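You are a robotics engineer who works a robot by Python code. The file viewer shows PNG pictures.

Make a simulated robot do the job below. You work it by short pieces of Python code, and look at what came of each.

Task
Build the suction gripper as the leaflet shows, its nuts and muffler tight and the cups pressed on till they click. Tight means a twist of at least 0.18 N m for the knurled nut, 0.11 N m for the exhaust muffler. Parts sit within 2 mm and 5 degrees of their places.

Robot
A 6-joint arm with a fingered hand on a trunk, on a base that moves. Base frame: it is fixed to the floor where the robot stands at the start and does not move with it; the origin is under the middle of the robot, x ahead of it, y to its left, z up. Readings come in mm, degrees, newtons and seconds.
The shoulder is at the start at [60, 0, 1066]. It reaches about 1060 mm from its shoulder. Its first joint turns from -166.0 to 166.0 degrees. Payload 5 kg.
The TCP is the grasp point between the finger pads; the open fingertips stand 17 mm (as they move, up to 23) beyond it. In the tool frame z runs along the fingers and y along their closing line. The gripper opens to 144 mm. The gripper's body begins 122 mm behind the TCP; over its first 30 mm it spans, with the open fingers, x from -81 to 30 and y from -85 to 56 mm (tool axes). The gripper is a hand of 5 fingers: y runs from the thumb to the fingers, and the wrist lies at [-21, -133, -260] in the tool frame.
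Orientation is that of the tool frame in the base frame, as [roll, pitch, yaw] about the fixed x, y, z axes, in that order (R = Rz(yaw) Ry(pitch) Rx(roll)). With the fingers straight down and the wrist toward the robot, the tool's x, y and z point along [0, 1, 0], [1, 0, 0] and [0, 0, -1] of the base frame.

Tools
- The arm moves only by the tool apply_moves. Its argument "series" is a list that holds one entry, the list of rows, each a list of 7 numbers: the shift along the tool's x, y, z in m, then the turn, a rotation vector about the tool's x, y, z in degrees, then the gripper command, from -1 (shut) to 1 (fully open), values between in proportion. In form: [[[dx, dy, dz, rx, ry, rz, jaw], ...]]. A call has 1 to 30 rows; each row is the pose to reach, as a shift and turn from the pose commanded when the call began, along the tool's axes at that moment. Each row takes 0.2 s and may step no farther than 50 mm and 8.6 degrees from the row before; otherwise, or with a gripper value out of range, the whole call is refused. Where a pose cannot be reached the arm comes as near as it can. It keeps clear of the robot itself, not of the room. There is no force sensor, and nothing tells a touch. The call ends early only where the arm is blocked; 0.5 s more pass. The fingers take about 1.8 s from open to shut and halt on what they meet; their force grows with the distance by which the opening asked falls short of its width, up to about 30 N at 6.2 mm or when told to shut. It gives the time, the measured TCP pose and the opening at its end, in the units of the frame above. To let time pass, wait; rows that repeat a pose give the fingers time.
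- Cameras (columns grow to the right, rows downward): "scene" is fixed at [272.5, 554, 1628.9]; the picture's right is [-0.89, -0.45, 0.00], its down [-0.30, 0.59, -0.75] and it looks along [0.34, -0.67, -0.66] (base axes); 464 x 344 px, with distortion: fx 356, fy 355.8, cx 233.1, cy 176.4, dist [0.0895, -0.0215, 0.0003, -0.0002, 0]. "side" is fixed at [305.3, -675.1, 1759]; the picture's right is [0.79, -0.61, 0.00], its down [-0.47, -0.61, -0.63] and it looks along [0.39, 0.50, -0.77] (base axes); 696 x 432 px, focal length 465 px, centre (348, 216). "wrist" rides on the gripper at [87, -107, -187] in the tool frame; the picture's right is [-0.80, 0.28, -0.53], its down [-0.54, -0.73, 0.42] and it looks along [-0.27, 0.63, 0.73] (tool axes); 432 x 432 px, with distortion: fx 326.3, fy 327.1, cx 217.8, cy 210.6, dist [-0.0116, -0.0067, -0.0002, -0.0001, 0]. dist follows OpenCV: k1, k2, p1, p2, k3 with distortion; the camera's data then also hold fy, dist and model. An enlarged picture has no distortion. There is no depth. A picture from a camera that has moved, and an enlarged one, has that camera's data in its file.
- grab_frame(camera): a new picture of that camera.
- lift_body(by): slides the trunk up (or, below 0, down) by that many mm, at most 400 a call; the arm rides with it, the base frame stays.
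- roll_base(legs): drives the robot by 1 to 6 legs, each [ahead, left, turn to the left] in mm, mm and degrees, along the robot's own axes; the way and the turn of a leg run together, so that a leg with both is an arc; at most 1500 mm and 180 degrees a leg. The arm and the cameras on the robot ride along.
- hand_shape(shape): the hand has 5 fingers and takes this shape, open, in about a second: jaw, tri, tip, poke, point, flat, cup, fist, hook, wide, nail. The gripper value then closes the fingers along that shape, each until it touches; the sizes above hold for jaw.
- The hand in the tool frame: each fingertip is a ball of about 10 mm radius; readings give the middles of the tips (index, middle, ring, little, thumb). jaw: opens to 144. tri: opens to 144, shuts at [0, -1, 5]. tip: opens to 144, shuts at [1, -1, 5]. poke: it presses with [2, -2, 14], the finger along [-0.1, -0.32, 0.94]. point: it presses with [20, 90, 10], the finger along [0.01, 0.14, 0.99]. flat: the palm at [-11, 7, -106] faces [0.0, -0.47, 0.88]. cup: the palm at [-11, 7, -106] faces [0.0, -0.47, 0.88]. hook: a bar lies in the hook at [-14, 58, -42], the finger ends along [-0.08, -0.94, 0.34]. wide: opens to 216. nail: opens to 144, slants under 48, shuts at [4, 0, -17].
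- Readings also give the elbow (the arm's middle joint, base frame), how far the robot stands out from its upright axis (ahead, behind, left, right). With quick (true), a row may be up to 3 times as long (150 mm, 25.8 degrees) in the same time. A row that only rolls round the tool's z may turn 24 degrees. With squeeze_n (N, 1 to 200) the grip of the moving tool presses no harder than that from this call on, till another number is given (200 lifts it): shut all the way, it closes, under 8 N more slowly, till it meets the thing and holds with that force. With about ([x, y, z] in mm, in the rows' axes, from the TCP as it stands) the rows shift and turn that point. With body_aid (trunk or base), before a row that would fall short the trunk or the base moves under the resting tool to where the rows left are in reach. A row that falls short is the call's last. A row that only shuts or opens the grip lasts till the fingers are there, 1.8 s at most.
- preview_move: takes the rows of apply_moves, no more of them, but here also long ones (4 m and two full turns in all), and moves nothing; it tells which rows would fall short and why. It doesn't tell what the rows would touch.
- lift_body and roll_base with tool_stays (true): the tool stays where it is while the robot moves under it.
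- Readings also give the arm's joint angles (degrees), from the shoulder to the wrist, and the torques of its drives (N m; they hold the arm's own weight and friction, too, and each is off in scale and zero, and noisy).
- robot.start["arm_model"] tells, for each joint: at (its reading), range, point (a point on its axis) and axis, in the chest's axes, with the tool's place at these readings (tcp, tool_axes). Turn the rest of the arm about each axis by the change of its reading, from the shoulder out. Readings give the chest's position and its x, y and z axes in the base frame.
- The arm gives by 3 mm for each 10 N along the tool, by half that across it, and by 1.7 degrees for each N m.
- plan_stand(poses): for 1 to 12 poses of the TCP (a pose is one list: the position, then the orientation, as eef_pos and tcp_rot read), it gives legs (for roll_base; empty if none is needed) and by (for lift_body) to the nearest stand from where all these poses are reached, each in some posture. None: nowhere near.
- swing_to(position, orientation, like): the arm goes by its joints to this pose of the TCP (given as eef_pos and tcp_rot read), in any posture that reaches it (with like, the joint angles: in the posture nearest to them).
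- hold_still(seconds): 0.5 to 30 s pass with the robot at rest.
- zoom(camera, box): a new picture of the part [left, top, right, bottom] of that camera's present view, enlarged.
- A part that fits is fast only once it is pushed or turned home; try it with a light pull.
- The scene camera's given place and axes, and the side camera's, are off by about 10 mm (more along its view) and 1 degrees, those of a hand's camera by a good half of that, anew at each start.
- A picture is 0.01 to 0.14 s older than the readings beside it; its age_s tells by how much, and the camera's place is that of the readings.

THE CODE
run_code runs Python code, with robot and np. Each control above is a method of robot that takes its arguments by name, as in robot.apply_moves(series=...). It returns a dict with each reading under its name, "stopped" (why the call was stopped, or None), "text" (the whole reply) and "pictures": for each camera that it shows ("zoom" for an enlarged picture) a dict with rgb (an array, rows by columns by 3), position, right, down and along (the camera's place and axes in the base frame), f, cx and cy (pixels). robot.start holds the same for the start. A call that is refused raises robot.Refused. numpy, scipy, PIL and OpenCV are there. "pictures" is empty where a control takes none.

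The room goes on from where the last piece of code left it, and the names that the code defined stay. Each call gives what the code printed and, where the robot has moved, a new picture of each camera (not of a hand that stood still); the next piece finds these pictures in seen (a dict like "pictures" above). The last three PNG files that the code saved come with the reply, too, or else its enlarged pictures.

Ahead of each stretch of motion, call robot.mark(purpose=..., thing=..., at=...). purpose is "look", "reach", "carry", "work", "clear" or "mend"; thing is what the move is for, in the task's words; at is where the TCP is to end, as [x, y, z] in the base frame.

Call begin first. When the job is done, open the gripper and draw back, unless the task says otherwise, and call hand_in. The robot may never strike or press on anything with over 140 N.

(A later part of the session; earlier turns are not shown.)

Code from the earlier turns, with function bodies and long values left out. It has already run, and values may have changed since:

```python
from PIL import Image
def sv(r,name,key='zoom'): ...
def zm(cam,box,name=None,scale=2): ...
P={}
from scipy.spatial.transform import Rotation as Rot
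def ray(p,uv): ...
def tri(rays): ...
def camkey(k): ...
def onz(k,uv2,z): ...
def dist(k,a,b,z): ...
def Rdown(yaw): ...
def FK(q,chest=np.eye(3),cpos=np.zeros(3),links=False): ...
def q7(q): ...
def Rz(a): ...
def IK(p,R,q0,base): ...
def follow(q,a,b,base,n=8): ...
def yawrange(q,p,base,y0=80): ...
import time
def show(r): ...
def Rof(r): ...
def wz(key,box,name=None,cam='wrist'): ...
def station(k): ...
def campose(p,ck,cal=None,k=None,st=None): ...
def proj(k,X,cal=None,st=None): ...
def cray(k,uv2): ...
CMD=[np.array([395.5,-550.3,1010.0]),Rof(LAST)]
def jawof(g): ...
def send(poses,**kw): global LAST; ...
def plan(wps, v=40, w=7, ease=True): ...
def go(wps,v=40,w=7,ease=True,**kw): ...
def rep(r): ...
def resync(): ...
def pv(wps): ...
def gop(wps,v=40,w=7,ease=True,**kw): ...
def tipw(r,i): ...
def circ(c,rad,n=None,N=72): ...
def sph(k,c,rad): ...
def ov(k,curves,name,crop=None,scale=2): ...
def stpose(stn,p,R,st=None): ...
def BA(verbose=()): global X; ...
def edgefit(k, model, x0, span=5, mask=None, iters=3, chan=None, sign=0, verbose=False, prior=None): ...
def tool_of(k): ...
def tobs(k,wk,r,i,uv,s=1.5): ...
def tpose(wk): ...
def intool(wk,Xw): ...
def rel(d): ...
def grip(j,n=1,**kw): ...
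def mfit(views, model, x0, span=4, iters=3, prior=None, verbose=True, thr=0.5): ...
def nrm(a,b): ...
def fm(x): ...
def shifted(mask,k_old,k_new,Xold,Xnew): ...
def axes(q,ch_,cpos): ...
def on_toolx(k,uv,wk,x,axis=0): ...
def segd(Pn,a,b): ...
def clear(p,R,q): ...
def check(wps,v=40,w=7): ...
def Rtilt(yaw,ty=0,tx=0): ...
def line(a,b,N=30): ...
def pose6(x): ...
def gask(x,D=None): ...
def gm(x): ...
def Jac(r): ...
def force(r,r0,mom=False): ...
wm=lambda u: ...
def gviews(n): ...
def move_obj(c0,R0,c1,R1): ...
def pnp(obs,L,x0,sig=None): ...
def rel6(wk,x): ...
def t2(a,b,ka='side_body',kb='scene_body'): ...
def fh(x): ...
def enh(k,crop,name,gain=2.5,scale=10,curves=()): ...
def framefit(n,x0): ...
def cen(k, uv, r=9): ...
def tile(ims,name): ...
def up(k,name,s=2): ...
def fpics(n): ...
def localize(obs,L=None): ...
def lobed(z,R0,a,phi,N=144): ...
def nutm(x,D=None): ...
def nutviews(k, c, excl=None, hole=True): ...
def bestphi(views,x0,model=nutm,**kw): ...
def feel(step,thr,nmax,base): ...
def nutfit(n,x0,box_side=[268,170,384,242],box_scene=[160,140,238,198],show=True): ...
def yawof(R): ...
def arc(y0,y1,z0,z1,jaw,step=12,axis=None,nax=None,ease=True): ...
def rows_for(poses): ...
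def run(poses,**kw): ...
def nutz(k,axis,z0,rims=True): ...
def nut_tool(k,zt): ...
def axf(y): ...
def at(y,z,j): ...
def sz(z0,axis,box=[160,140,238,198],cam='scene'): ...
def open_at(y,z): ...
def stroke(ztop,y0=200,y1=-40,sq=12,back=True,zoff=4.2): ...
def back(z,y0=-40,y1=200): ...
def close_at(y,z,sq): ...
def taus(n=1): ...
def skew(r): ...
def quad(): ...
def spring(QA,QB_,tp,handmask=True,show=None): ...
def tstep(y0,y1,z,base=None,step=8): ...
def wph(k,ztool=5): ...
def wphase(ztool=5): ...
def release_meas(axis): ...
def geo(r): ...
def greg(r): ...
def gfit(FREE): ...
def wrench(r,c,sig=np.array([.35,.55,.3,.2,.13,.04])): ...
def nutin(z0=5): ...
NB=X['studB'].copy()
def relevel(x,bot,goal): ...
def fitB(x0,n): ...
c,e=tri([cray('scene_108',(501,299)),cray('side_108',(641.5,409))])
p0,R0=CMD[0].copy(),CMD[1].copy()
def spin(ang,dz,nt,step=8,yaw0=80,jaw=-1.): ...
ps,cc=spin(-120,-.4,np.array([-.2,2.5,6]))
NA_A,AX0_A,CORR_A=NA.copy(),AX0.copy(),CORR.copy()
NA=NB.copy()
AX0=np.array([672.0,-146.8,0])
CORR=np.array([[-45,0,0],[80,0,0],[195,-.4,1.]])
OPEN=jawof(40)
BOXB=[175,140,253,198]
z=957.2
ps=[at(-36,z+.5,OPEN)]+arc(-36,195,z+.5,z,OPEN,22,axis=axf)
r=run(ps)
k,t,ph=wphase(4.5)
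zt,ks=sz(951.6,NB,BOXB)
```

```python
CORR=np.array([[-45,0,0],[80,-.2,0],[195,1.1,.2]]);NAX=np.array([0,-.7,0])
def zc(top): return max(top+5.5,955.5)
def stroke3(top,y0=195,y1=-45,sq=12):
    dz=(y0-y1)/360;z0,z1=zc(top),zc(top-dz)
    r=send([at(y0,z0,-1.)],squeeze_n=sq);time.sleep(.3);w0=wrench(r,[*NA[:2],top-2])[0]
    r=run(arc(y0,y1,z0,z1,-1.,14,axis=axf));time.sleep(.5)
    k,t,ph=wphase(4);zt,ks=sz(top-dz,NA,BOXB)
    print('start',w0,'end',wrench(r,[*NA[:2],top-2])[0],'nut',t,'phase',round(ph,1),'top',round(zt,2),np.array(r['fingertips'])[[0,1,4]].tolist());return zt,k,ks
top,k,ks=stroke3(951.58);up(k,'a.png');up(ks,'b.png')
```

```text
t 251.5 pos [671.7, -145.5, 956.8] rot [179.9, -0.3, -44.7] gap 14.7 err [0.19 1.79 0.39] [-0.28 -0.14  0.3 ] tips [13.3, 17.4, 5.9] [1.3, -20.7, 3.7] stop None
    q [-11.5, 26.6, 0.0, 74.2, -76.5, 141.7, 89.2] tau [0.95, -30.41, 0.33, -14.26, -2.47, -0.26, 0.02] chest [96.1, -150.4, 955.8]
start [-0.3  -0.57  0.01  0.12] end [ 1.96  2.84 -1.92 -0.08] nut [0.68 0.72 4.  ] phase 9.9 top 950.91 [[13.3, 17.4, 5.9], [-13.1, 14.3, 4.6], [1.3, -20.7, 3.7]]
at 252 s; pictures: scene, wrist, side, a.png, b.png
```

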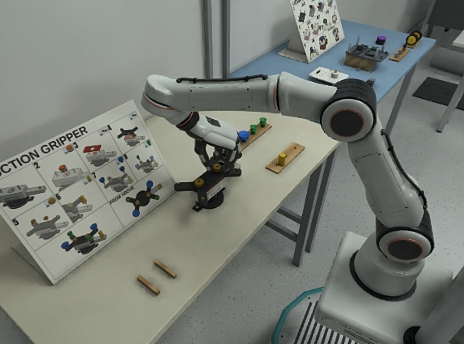

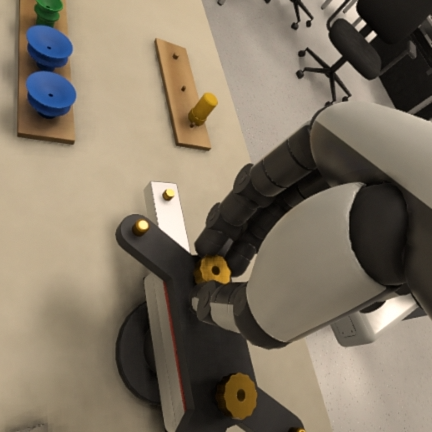

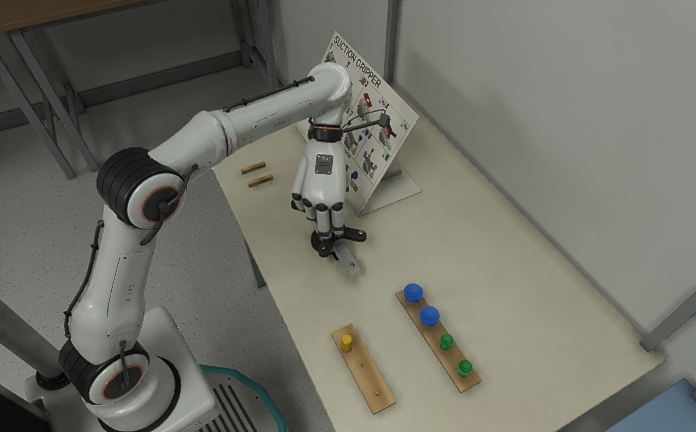

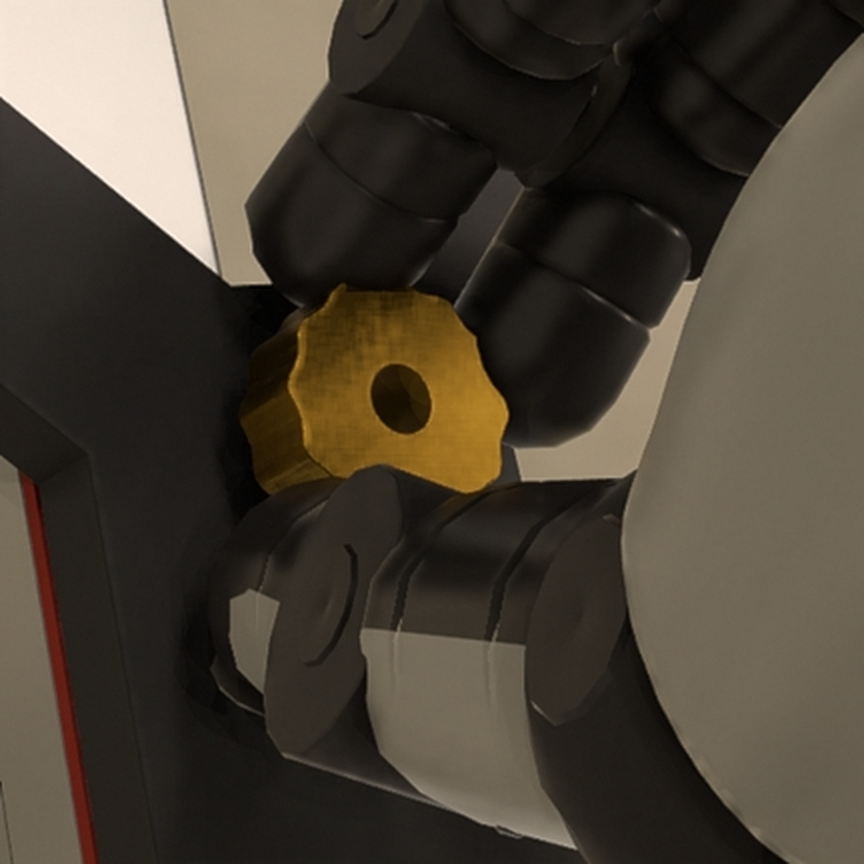

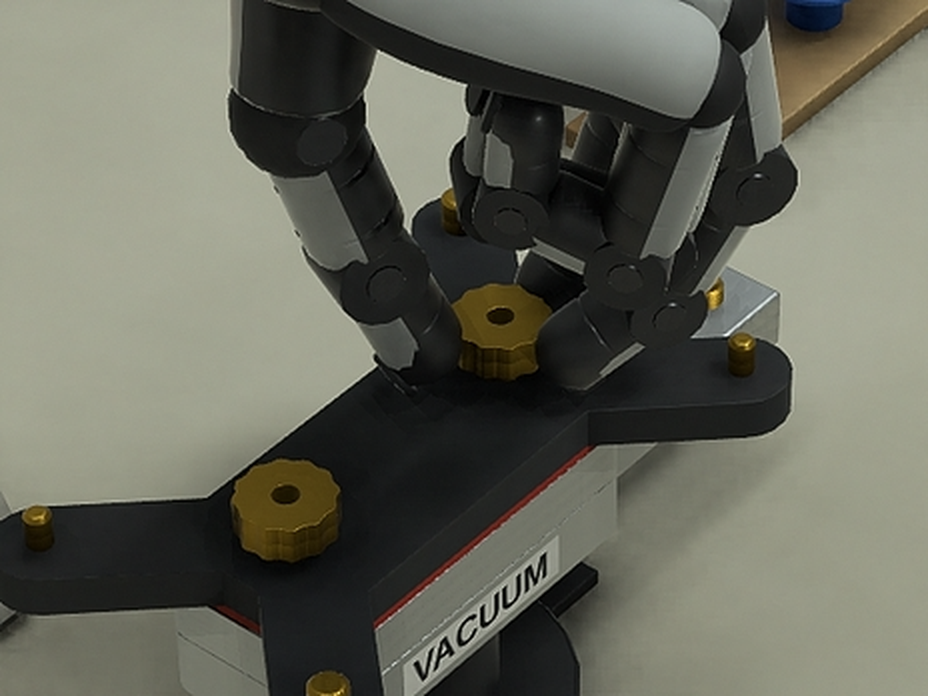

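```python
CORR=np.array([[-45,.5,.8],[80,-.2,0],[195,1.1,.2]])
def back3(top,y0=-45,y1=195):
    z=zc(top);r=send([at(y0,z,OPEN)]);return run(arc(y0,y1,z,z,OPEN,22,axis=axf))
for i in range(4):
    back3(top);t0=top;top,k,ks=stroke3(top)
    if abs(t0-top-.667)>.25: print('unexpected');break
up(k,'a.png');up(ks,'b.png')
```

```text
t 256.9 pos [672.6, -146.2, 955.6] rot [-180.0, 0.5, -164.8] gap 38.9 err [-0.32 -0.28 -0.81] [ 0.13 -0.48  0.2 ] tips [13.1, 31.4, 6.2] [0.2, -32.1, 4.9] stop None
    q [11.3, 22.5, 0.0, 80.0, -6.2, 116.7, -158.4] tau [-0.46, -28.35, 0.49, -15.15, 2.15, 1.9, 0.01] chest [95.9, -151.0, 955.7]
t 262.8 pos [672.0, -146.1, 954.9] rot [-180.0, -0.4, -45.1] gap 18.1 err [-0.01  0.39 -0.85] [-0.28 -0.28 -0.1 ] tips [13.5, 15.8, 5.5] [0.8, -21.2, 4.2] stop None
    q [-11.5, 26.7, 0.0, 74.2, -76.2, 141.5, 89.6] tau [-0.78, -29.78, 0.52, -14.99, -1.51, 0.08, -0.08] chest [96.0, -150.7, 955.7]
start [-0.24  0.21 -1.27 -0.01] end [-0.06 -0.93 -1.12  0.  ] nut [0.16 0.83 4.  ] phase 8.5 top 950.22 [[13.5, 15.8, 5.5], [-13.4, 14.7, 4.6], [0.8, -21.2, 4.2]]
t 268.4 pos [673.2, -146.6, 954.2] rot [-179.8, 0.2, -165.2] gap 41.1 err [ 0.28 -0.68 -1.52] [-0.14 -0.24 -0.2 ] tips [12.9, 29.9, 5.1] [0.9, -31.0, 4.0] stop None
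    q [11.2, 22.8, 0.0, 79.6, -6.4, 116.6, -157.8] tau [-0.79, -28.59, 0.48, -15.38, 2.11, 1.99, -0.02] chest [95.8, -151.0, 955.7]
t 274.3 pos [670.1, -146.5, 953.0] rot [179.9, -0.4, -44.8] gap 17.2 err [-1.91 -0.01 -2.5 ] [-0.35 -0.21  0.2 ] tips [12.3, 15.7, 5.0] [-0.4, -20.5, 4.3] stop None
    q [-11.5, 26.6, 0.0, 74.3, -76.3, 141.4, 89.4] tau [1.18, -28.76, 0.37, -13.48, -1.96, -0.08, 0.11] chest [96.1, -150.4, 955.8]
start [-0.83  0.13 -0.27 -0.04] end [1.43 2.5  1.37 0.11] nut [0.83 0.33 4.  ] phase 10.3 top 949.59 [[12.3, 15.7, 5.0], [-11.6, 16.4, 4.7], [-0.4, -20.5, 4.3]]
t 279.5 pos [672.7, -145.1, 954.7] rot [179.9, 0.4, -164.9] gap 42.0 err [-0.22  0.82 -0.8 ] [ 0.2  -0.36  0.1 ] tips [12.9, 30.1, 5.4] [-0.1, -31.9, 3.9] stop None
    q [11.3, 22.7, 0.0, 79.9, -6.2, 116.5, -158.2] tau [-0.76, -28.88, 0.31, -14.79, 2.26, 1.89, 0.0] chest [95.7, -151.0, 955.7]
t 285.6 pos [670.8, -145.7, 954.3] rot [179.9, -0.4, -45.0] gap 15.4 err [-1.21  0.79 -1.2 ] [-0.35 -0.21 -0.  ] tips [12.7, 17.7, 4.7] [-0.7, -21.0, 3.3] stop None
    q [-11.5, 26.7, 0.0, 74.3, -76.2, 141.4, 89.5] tau [0.2, -29.42, 0.35, -14.89, -1.73, 0.01, -0.02] chest [95.9, -150.5, 955.8]
start [ 0.01  0.46 -0.12  0.  ] end [ 0.28  0.38 -0.83  0.03] nut [ 0.9  -0.05  4.  ] phase 11.4 top 948.94 [[12.7, 17.7, 4.7], [-13.0, 14.2, 5.2], [-0.7, -21.0, 3.3]]
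t 291.0 pos [671.8, -147.1, 953.6] rot [-179.7, 0.4, -165.1] gap 39.9 err [-1.12 -1.18 -1.9 ] [-0.19 -0.46 -0.1 ] tips [13.1, 30.0, 5.7] [0.6, -32.3, 4.4] stop None
    q [11.2, 22.5, 0.0, 80.3, -6.0, 116.0, -157.8] tau [-0.64, -28.47, 0.38, -15.54, 2.15, 2.02, -0.04] chest [95.8, -151.0, 955.7]
t 297.5 pos [670.4, -146.5, 953.2] rot [179.9, -0.1, -45.0] gap 15.8 err [-1.61 -0.01 -2.3 ] [-0.14 -0.   -0.  ] tips [12.2, 15.0, 6.8] [-1.1, -22.5, 3.4] stop None
    q [-11.3, 26.8, 0.0, 74.1, -76.2, 141.5, 89.2] tau [-1.49, -31.32, 0.16, -16.21, -1.52, 0.03, -0.05] chest [95.9, -150.7, 955.8]
start [-0.27  0.17 -0.65  0.13] end [-1.3  -2.18 -3.81  0.03] nut [ 0.07 -0.47  4.  ] phase 15.0 top 948.25 [[12.2, 15.0, 6.8], [-13.4, 15.3, 5.6], [-1.1, -22.5, 3.4]]
at 298 s; pictures: scene, wrist, side, a.png, b.png
```

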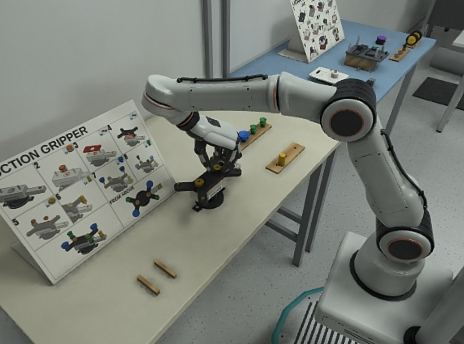

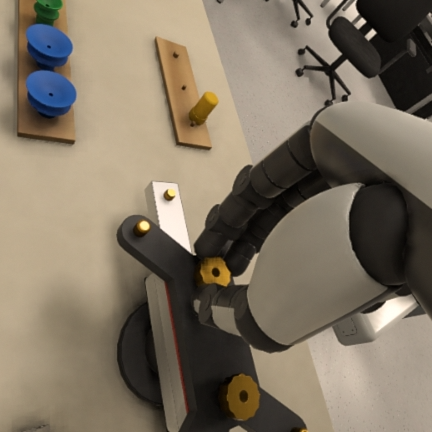

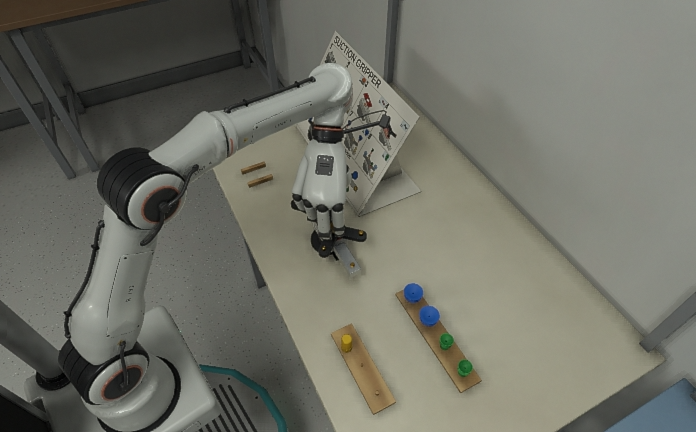

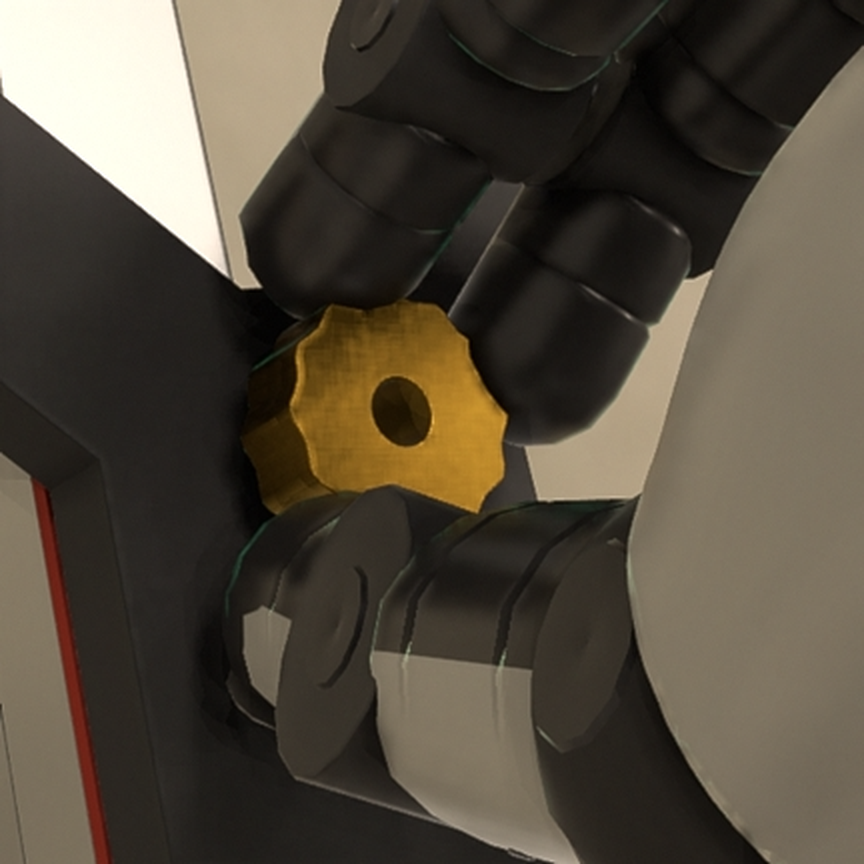

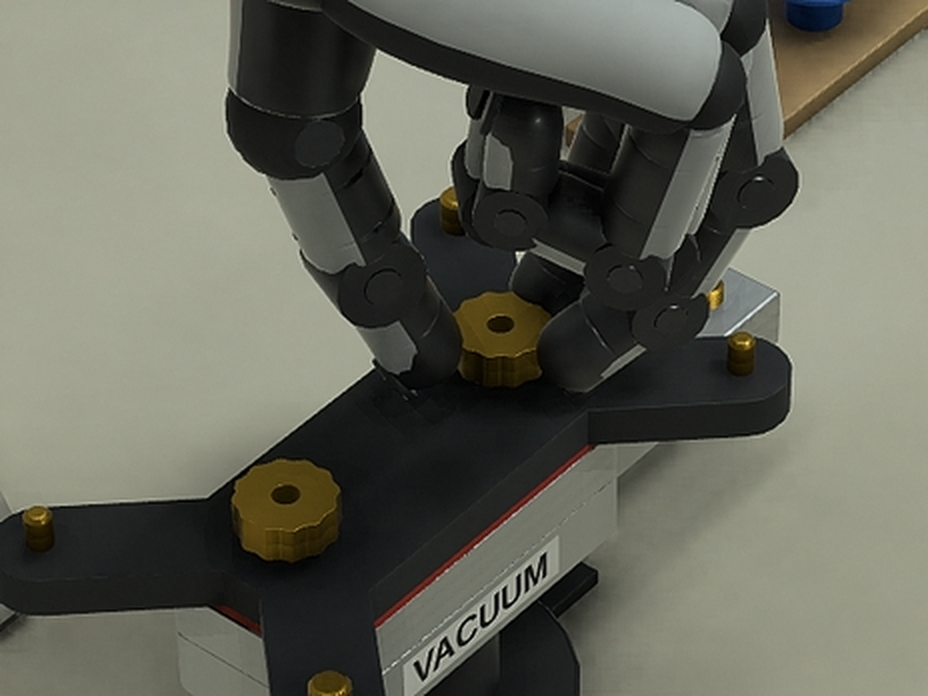

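```python
back3(top);z=955.2
r=send([at(195,z,-1.)],squeeze_n=22);time.sleep(.5)
def tstep(y0,y1,z,step=10,zt=5):
    r=run(arc(y0,y1,z,z,-1.,step,axis=axf));time.sleep(.6);k,t,ph=wphase(zt)
    print('== yaw',y1,'phase',round(ph,1),t,'tips',np.array(r['fingertips'])[[0,1,4]].tolist(),'W',wrench(r,[*NA[:2],z-9])[0]);return k,r
k,t,ph=wphase(5);print(t,ph)
k,r=tstep(195,90,z,14);up(k,'a.png')
k,r=tstep(90,65,z);up(k,'b.png')
```

```text
t 302.7 pos [672.5, -145.9, 954.8] rot [-180.0, 0.4, -165.0] gap 40.2 err [-0.42  0.02 -0.7 ] [ 0.1  -0.39  0.  ] tips [11.9, 29.9, 5.8] [0.9, -32.5, 3.6] stop None
    q [11.2, 22.7, 0.0, 79.9, -6.1, 116.5, -158.1] tau [-0.66, -28.9, 0.29, -15.21, 2.12, 1.99, -0.04] chest [95.8, -151.0, 955.7]
[ 0.66 -1.37  5.  ] 15.061198653620377
t 306.5 pos [672.1, -148.0, 954.6] rot [179.7, 0.0, 89.9] gap 13.8 err [-0.51 -1.22 -0.6 ] [-0.  -0.3 -0.1] tips [12.1, 15.5, 4.9] [-0.5, -22.3, 4.3] stop None
    q [2.3, -9.1, 0.0, 118.3, -7.0, 39.1, -14.7] tau [-1.8, -19.09, 0.39, -18.94, 0.94, -0.99, 0.14] chest [95.6, -151.1, 955.7]
== yaw 90 phase 28.3 [ 0.96 -0.63  5.  ] tips [[12.1, 15.5, 4.9], [-11.8, 12.7, 5.0], [-0.5, -22.3, 4.3]] W [ 4.47 -3.23 -3.51  0.06]
t 307.8 pos [672.5, -147.6, 954.7] rot [-179.8, 0.0, 64.7] gap 13.9 err [-0.02 -0.6  -0.5 ] [ 0.08  0.18 -0.3 ] tips [12.0, 12.4, 5.5] [1.3, -16.0, 2.1] stop None
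    q [-6.5, -8.3, 0.0, 117.1, -40.6, 48.9, 34.6] tau [-1.69, -18.12, 0.37, -18.36, -1.04, -1.78, 0.11] chest [95.2, -151.1, 956.1]
== yaw 65 phase 4.1 [ 1.12 -0.44  5.  ] tips [[12.0, 12.4, 5.5], [-12.8, 12.1, 5.5], [1.3, -16.0, 2.1]] W [-0.26 -2.2  -0.    0.05]
at 308 s; pictures: scene, wrist, side, a.png, b.png
```

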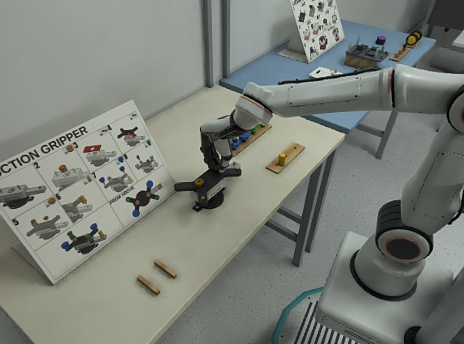

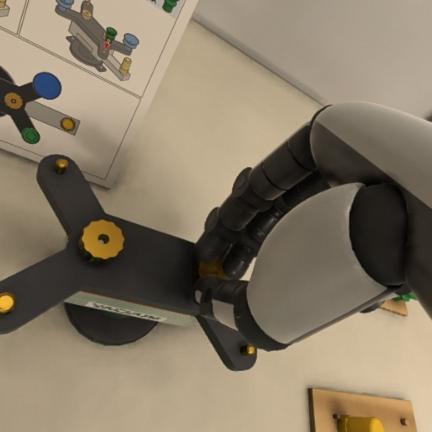

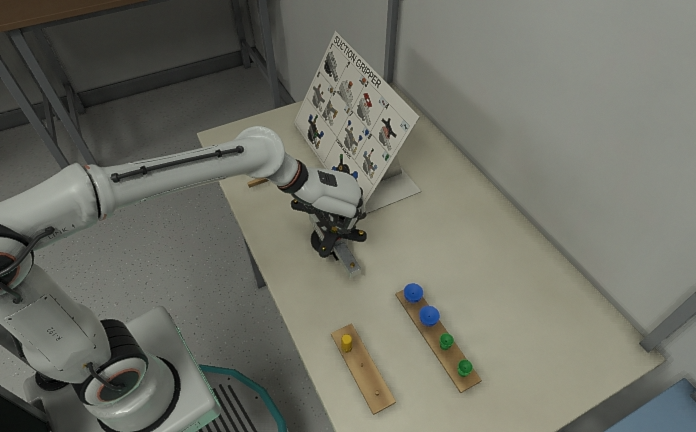

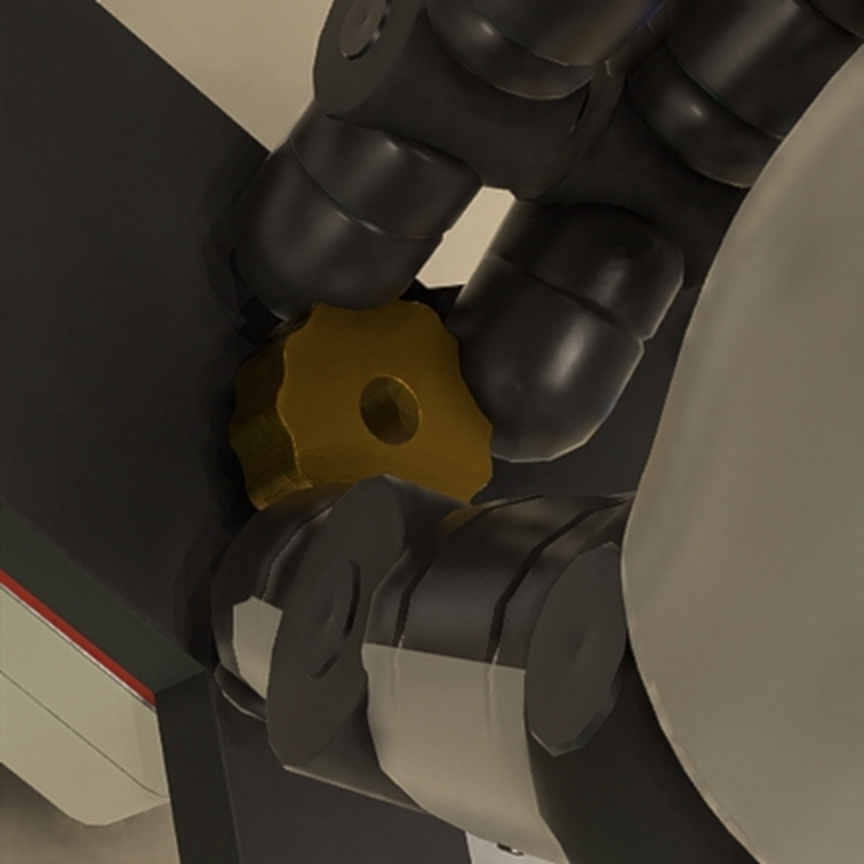

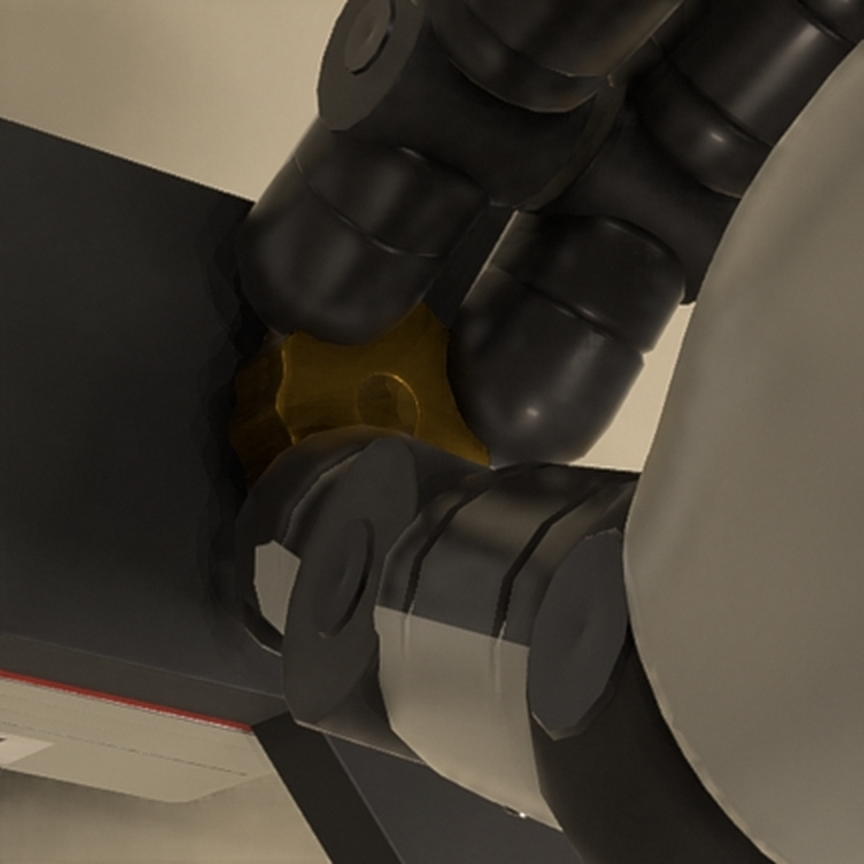

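```python
k,r=tstep(65,45,z);up(k,'a.png')
k,r=tstep(45,25,z);up(k,'b.png')
```

```text
t 308.8 pos [672.2, -146.9, 960.6] rot [179.8, 0.0, 44.9] gap 5.4 err [-0.29  0.17  5.4 ] [-0.14 -0.14 -0.1 ] tips [12.7, 5.9, 4.7] [-3.1, -9.9, 1.0] stop None
    q [-12.1, -4.2, 0.0, 112.5, -55.5, 65.0, 56.7] tau [-0.61, -13.3, 0.26, -11.14, -0.82, 0.03, -0.3] chest [95.3, -150.8, 956.1]
== yaw 45 phase 16.1 [ 4.15 -5.87  5.  ] tips [[12.7, 5.9, 4.7], [-11.6, 13.1, 7.1], [-3.1, -9.9, 1.0]] W [ 1.95 -0.21 11.61 -0.02]
t 312.1 pos [672.2, -147.3, 960.6] rot [179.9, -0.3, 25.4] gap 5.3 err [-0.2  -0.22  5.4 ] [ 0.04 -0.31  0.4 ] tips [12.7, 5.9, 4.7] [-3.1, -9.9, 1.0] stop None
    q [-15.1, 2.0, 0.0, 105.9, -62.9, 82.0, 69.6] tau [-0.42, -15.38, 0.41, -11.61, -1.05, -0.22, -0.12] chest [95.1, -150.8, 956.1]
== yaw 25 phase 14.9 [ 3.32 -6.35  5.  ] tips [[12.7, 5.9, 4.7], [-11.6, 13.1, 7.1], [-3.1, -9.9, 1.0]] W [-0.38 -0.06 11.73  0.06]
at 313 s; pictures: scene, wrist, side, a.png, b.png
```

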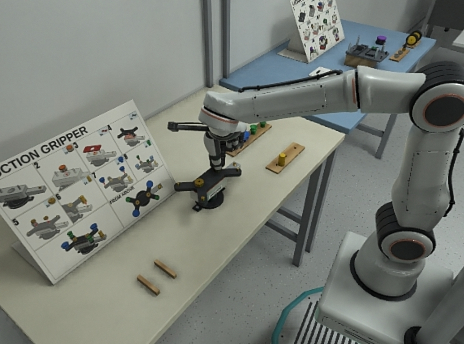

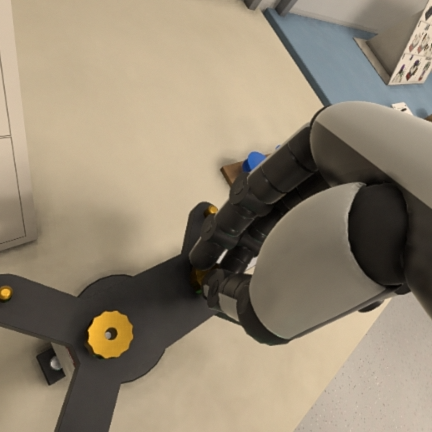

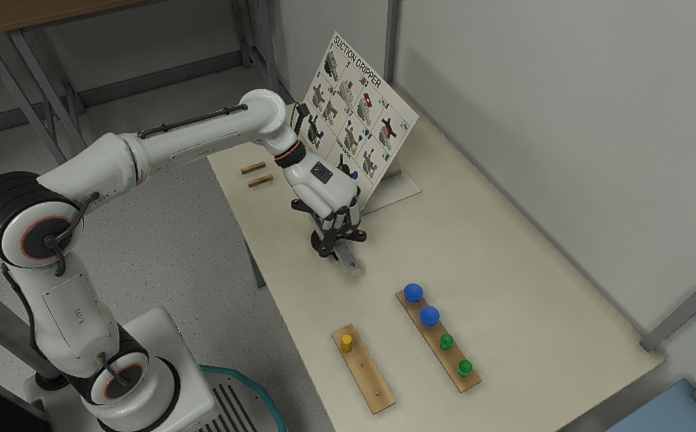

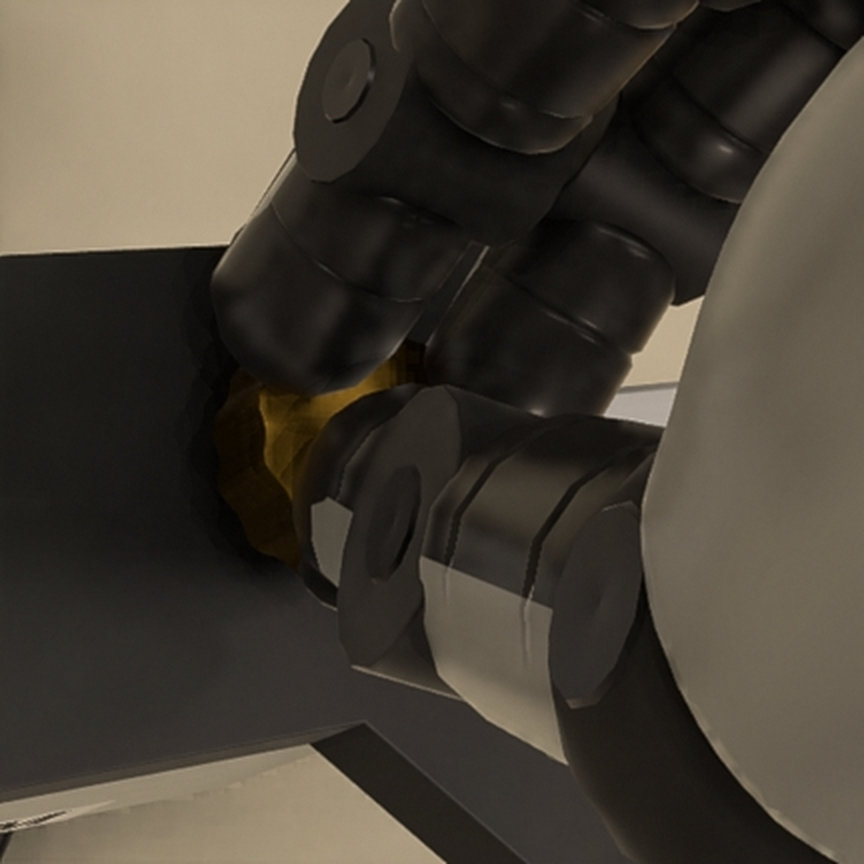

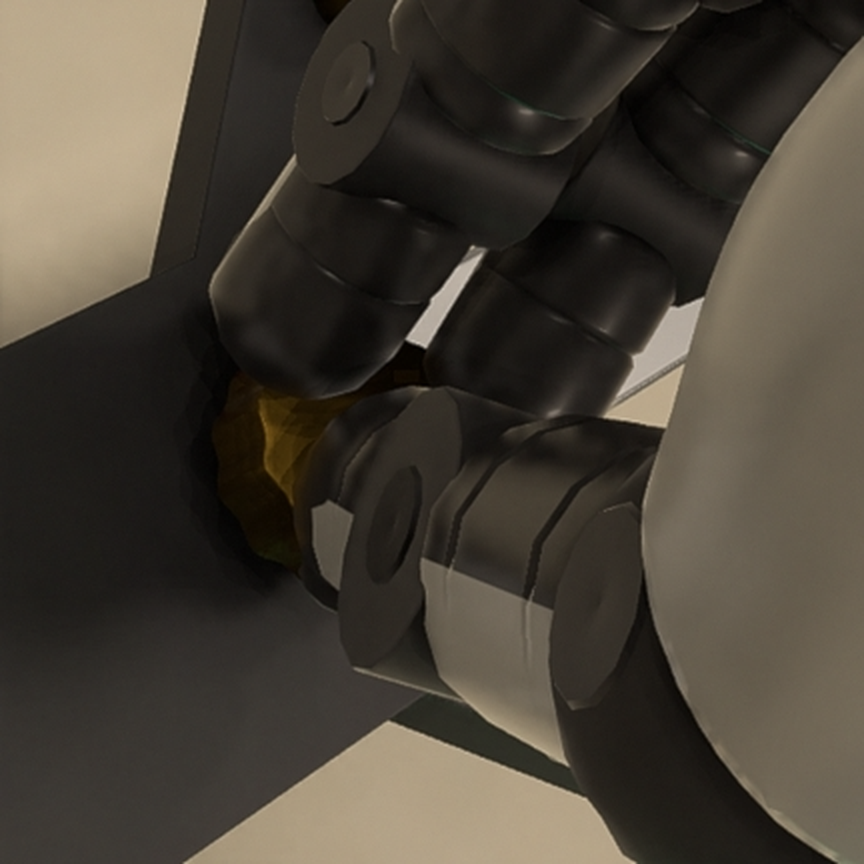

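```python
r=send([at(25,z,OPEN)]);time.sleep(.5)
k,t,ph=wphase(5);print(t,ph)
r=run(arc(25,85,z,954.6,OPEN,22,axis=axf));time.sleep(.8)
k,t,ph=wphase(5);print(t,ph,wrench(r,NB)[0]);up(k,'a.png');zt,ks=sz(947.8,NB,BOXB);print(zt);up(ks,'b.png')
print('nut1',nutz(ks,NA_A,947.8))
P['side_110']=zm('side',[282,190,398,262],'c.png')
```

```text
[ 0.25 -0.4   5.  ] 2.213898064866035
t 316.8 pos [671.5, -147.2, 954.1] rot [-180.0, 0.4, 85.1] gap 42.2 err [-1.05 -0.35 -0.5 ] [-0.4   0.03  0.1 ] tips [12.6, 30.0, 5.2] [-0.1, -31.6, 3.6] stop None
    q [0.2, -9.5, 0.0, 118.4, -15.3, 39.7, -2.8] tau [0.16, -18.11, 0.35, -18.59, -0.08, -2.07, -0.03] chest [95.3, -151.0, 956.0]
[0.58 0.7  5.  ] 2.457390241596811 [ 0.28  0.47 -0.43  0.05]
947.8077956735945
nut1 [685.62 -68.21 947.96]
at 317 s; pictures: scene, wrist, side, a.png, b.png, c.png
```

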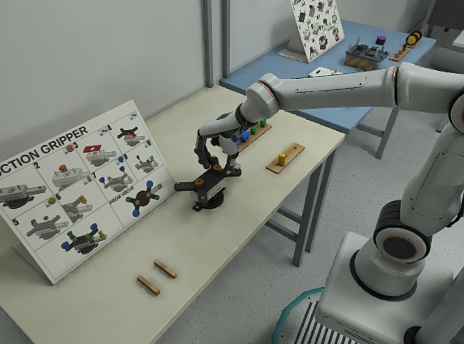

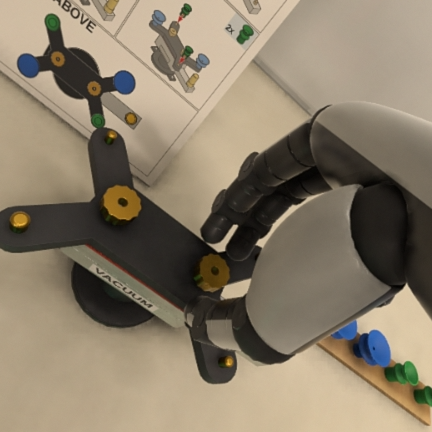

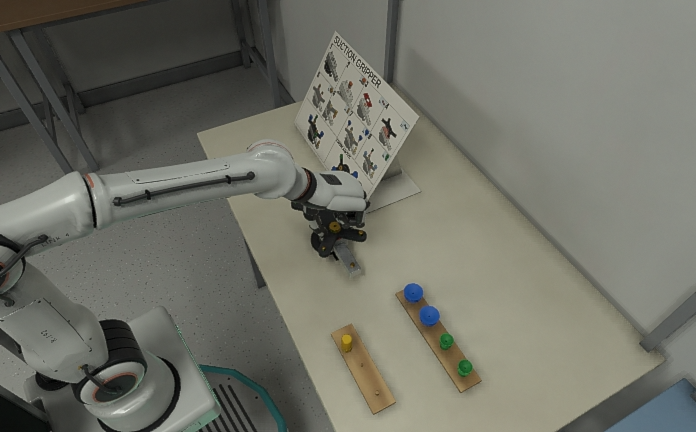

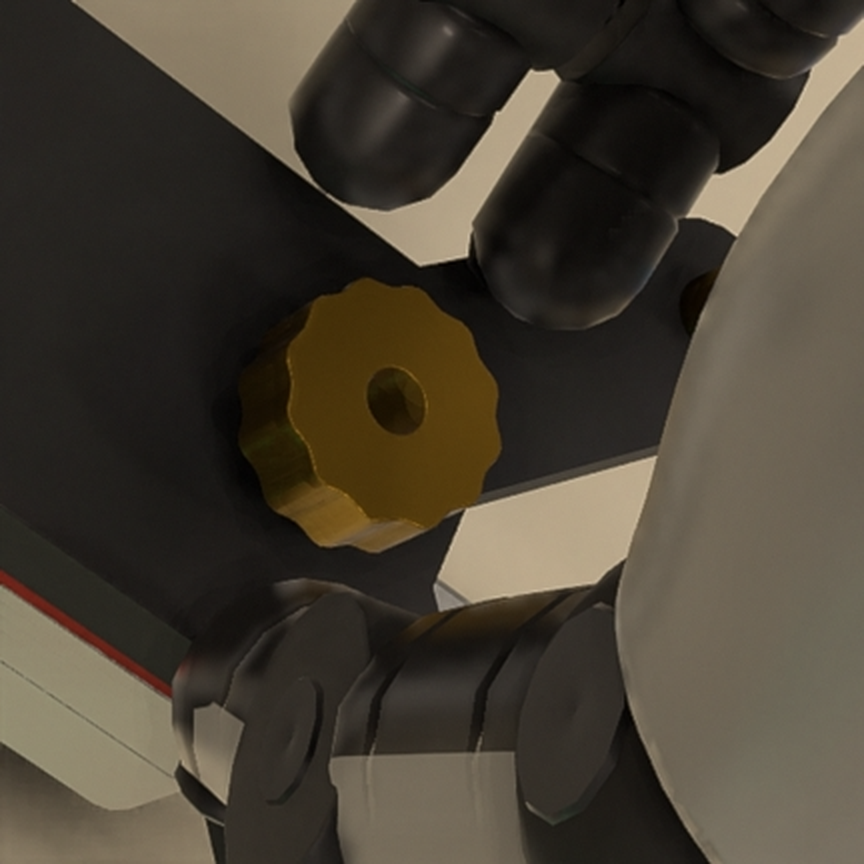

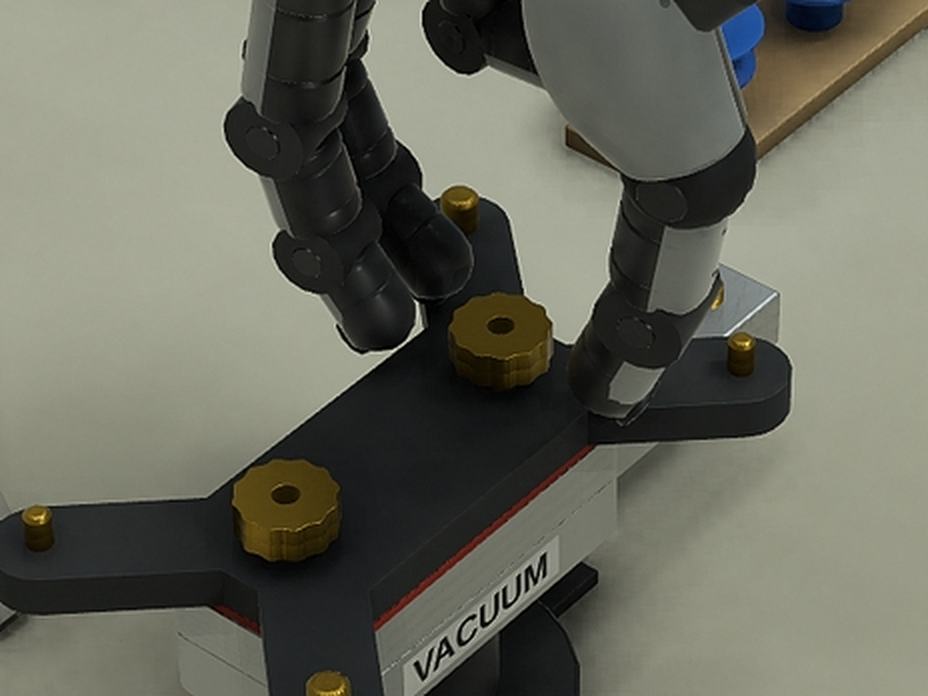

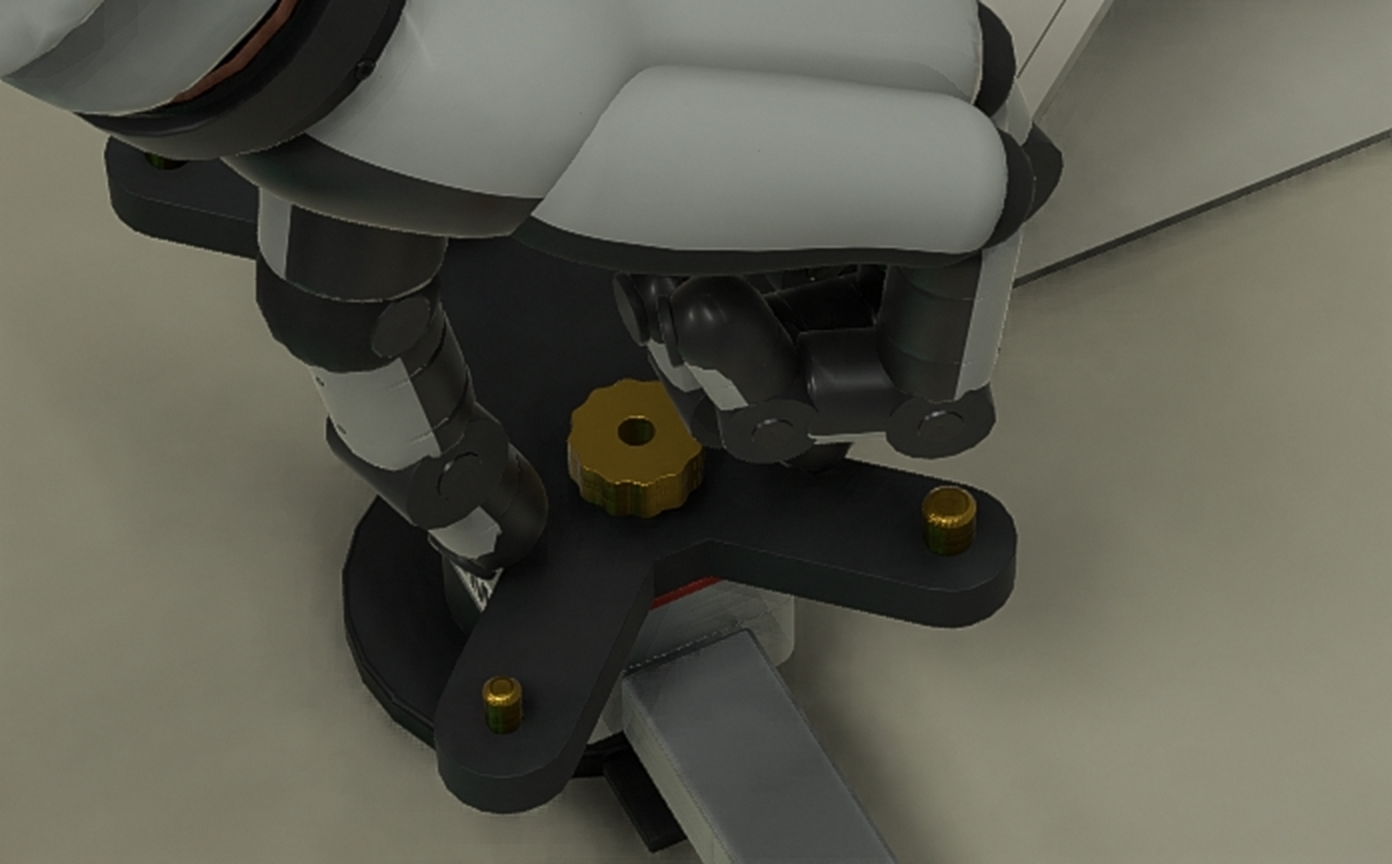

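```python
def nutph(k,c,excl=None):
    vs=nutviews(k,c,excl);x0=bestphi(vs,[*c,0,0,0])
    x=mfit(vs,lambda x:nutm([x[0],x[1],x[2],0,0,x[3]]),[*c,x0[5]],span=3,thr=.2,iters=4,prior=lambda x:(x[:2]-c[:2])*100,verbose=False);return x
keys=[k_ for k_ in P if k_.startswith('scene_f') or k_ in('scene_105','scene_107','scene_108','scene_109')]
ims=[]
for k_ in keys[-17:]:
    x=nutph(k_,np.r_[NA_A[:2],947.9]);print(k_,x[2].round(2),(x[3]%30).round(1))
    u=proj(k_,x[:3]);im=Image.fromarray(P[k_]['rgb']).crop((int(u[0])-35,int(u[1])-25,int(u[0])+35,int(u[1])+45)).resize((280,280),Image.LANCZOS);ims.append(im)
W=Image.new('RGB',(280*6,280*3))
for i,im in enumerate(ims): W.paste(im,(280*(i%6),280*(i//6)))
W.save('a.png')
```

```text
scene_f88 947.83 3.3
scene_f90 948.01 5.6
scene_f98 948.08 9.9
scene_f104 948.09 8.1
scene_105 948.01 8.3
scene_107 948.02 8.2
scene_108 948.02 8.2
scene_109 948.01 8.1
scene_f111 948.03 8.1
scene_f112 948.03 8.0
scene_f114 948.03 8.1
scene_f116 948.03 8.1
scene_f118 948.03 8.1
scene_f120 948.03 8.1
scene_f122 948.03 8.3
scene_f124 948.03 8.4
scene_f132 948.02 12.5
at 317 s; pictures: a.png
```

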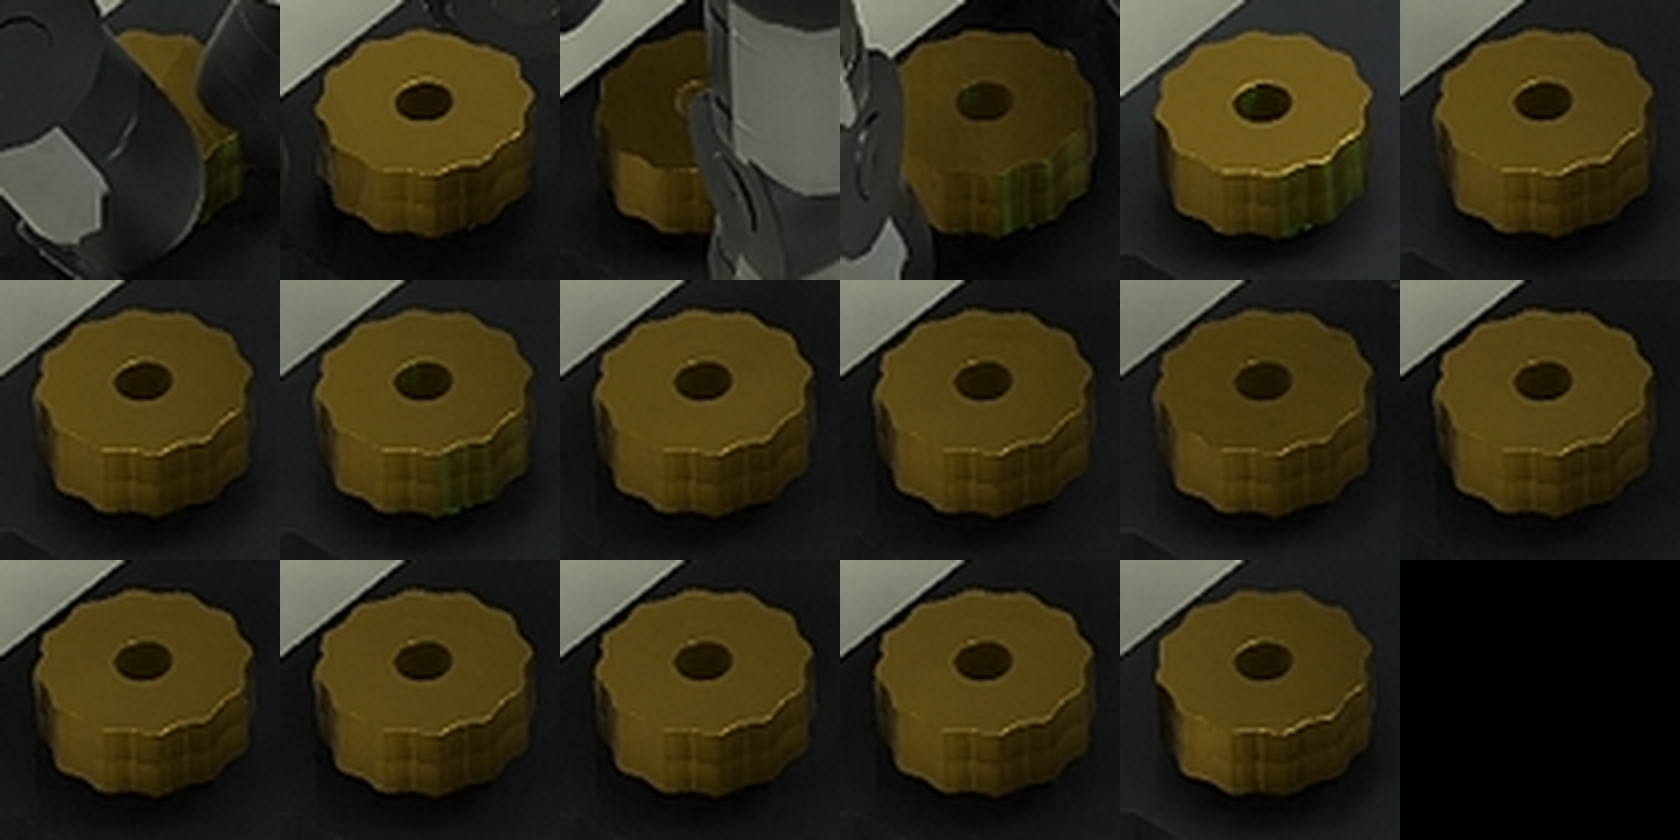

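```python
TX=-3.
def at3(y,z,j):
    R=Rtilt(y,0,TX);return (np.r_[axf(y)[:2],z]-R@(NAX+[0,0,6])-[0,0,6],R,j)
def arc3(y0,y1,z0,z1,j,step=8):
    n=max(1,int(np.ceil(abs(y1-y0)/step+1)));wt=np.array([min(1,(i+1)/2,(n-i)/2) for i in range(n)])
    return [at3(y0+(y1-y0)*t,z0+(z1-z0)*t,j) for t in np.cumsum(wt)/wt.sum()]
def tstep(y0,y1,z,zt=5,step=8):
    r=run(arc3(y0,y1,z,z,-1.,step));time.sleep(.3);k,t,ph=wphase(zt)
    print('== yaw',y1,'phase',round(ph,1),t,'tips',np.array(r['fingertips'])[[0,1,4]].tolist(),'W',wrench(r,[*NA[:2],z-9])[0]);return k,r
z=954.2;NAX=np.array([-.5,-.7,0])
r=send([at3(85,z,jawof(30)),at3(85,z,-1.)],squeeze_n=18);r=send([at3(85,z,-1.)]);rep(r);print(wrench(r,NB)[0],r['fingertips'])
k,r=tstep(85,60,z);up(k,'a.png')
```

```text
t 319.9 pos [671.1, -145.9, 953.6] rot [176.9, 0.0, 85.1] gap 13.1 err [-1.18  0.43 -0.63] [-0.01 -0.1   0.1 ] tips [12.7, 11.7, 4.1] [-0.4, -17.3, 2.3] stop None
    q [0.1, -11.4, 0.0, 121.5, -14.4, 34.8, -0.7] tau [0.83, -16.17, 0.29, -19.2, -0.74, -2.68, -0.14] chest [94.9, -150.8, 956.1]
[-2.48  2.35  0.91 -0.01] [[12.7, 11.7, 4.1], [-12.4, 14.5, 4.2], [-36.1, -6.0, -93.1], [-53.1, -7.9, -99.7], [-0.4, -17.3, 2.3]]
t 321.2 pos [671.8, -146.5, 952.6] rot [176.6, 0.0, 60.0] gap 12.8 err [-0.7  -0.07 -1.63] [-0.2  -0.35  0.  ] tips [11.8, 11.9, 4.2] [-0.4, -17.3, 2.3] stop None
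    q [-9.6, -8.9, 0.0, 119.3, -50.1, 49.6, 48.0] tau [2.06, -16.27, 0.32, -19.24, -2.96, -1.55, -0.05] chest [95.1, -150.7, 955.2]
== yaw 60 phase 8.6 [-1.56  0.93  4.98] tips [[11.8, 11.9, 4.2], [-12.4, 14.5, 4.2], [-0.4, -17.3, 2.3]] W [-3.61  5.13  0.58  0.08]
at 321 s; pictures: scene, wrist, side, a.png
```

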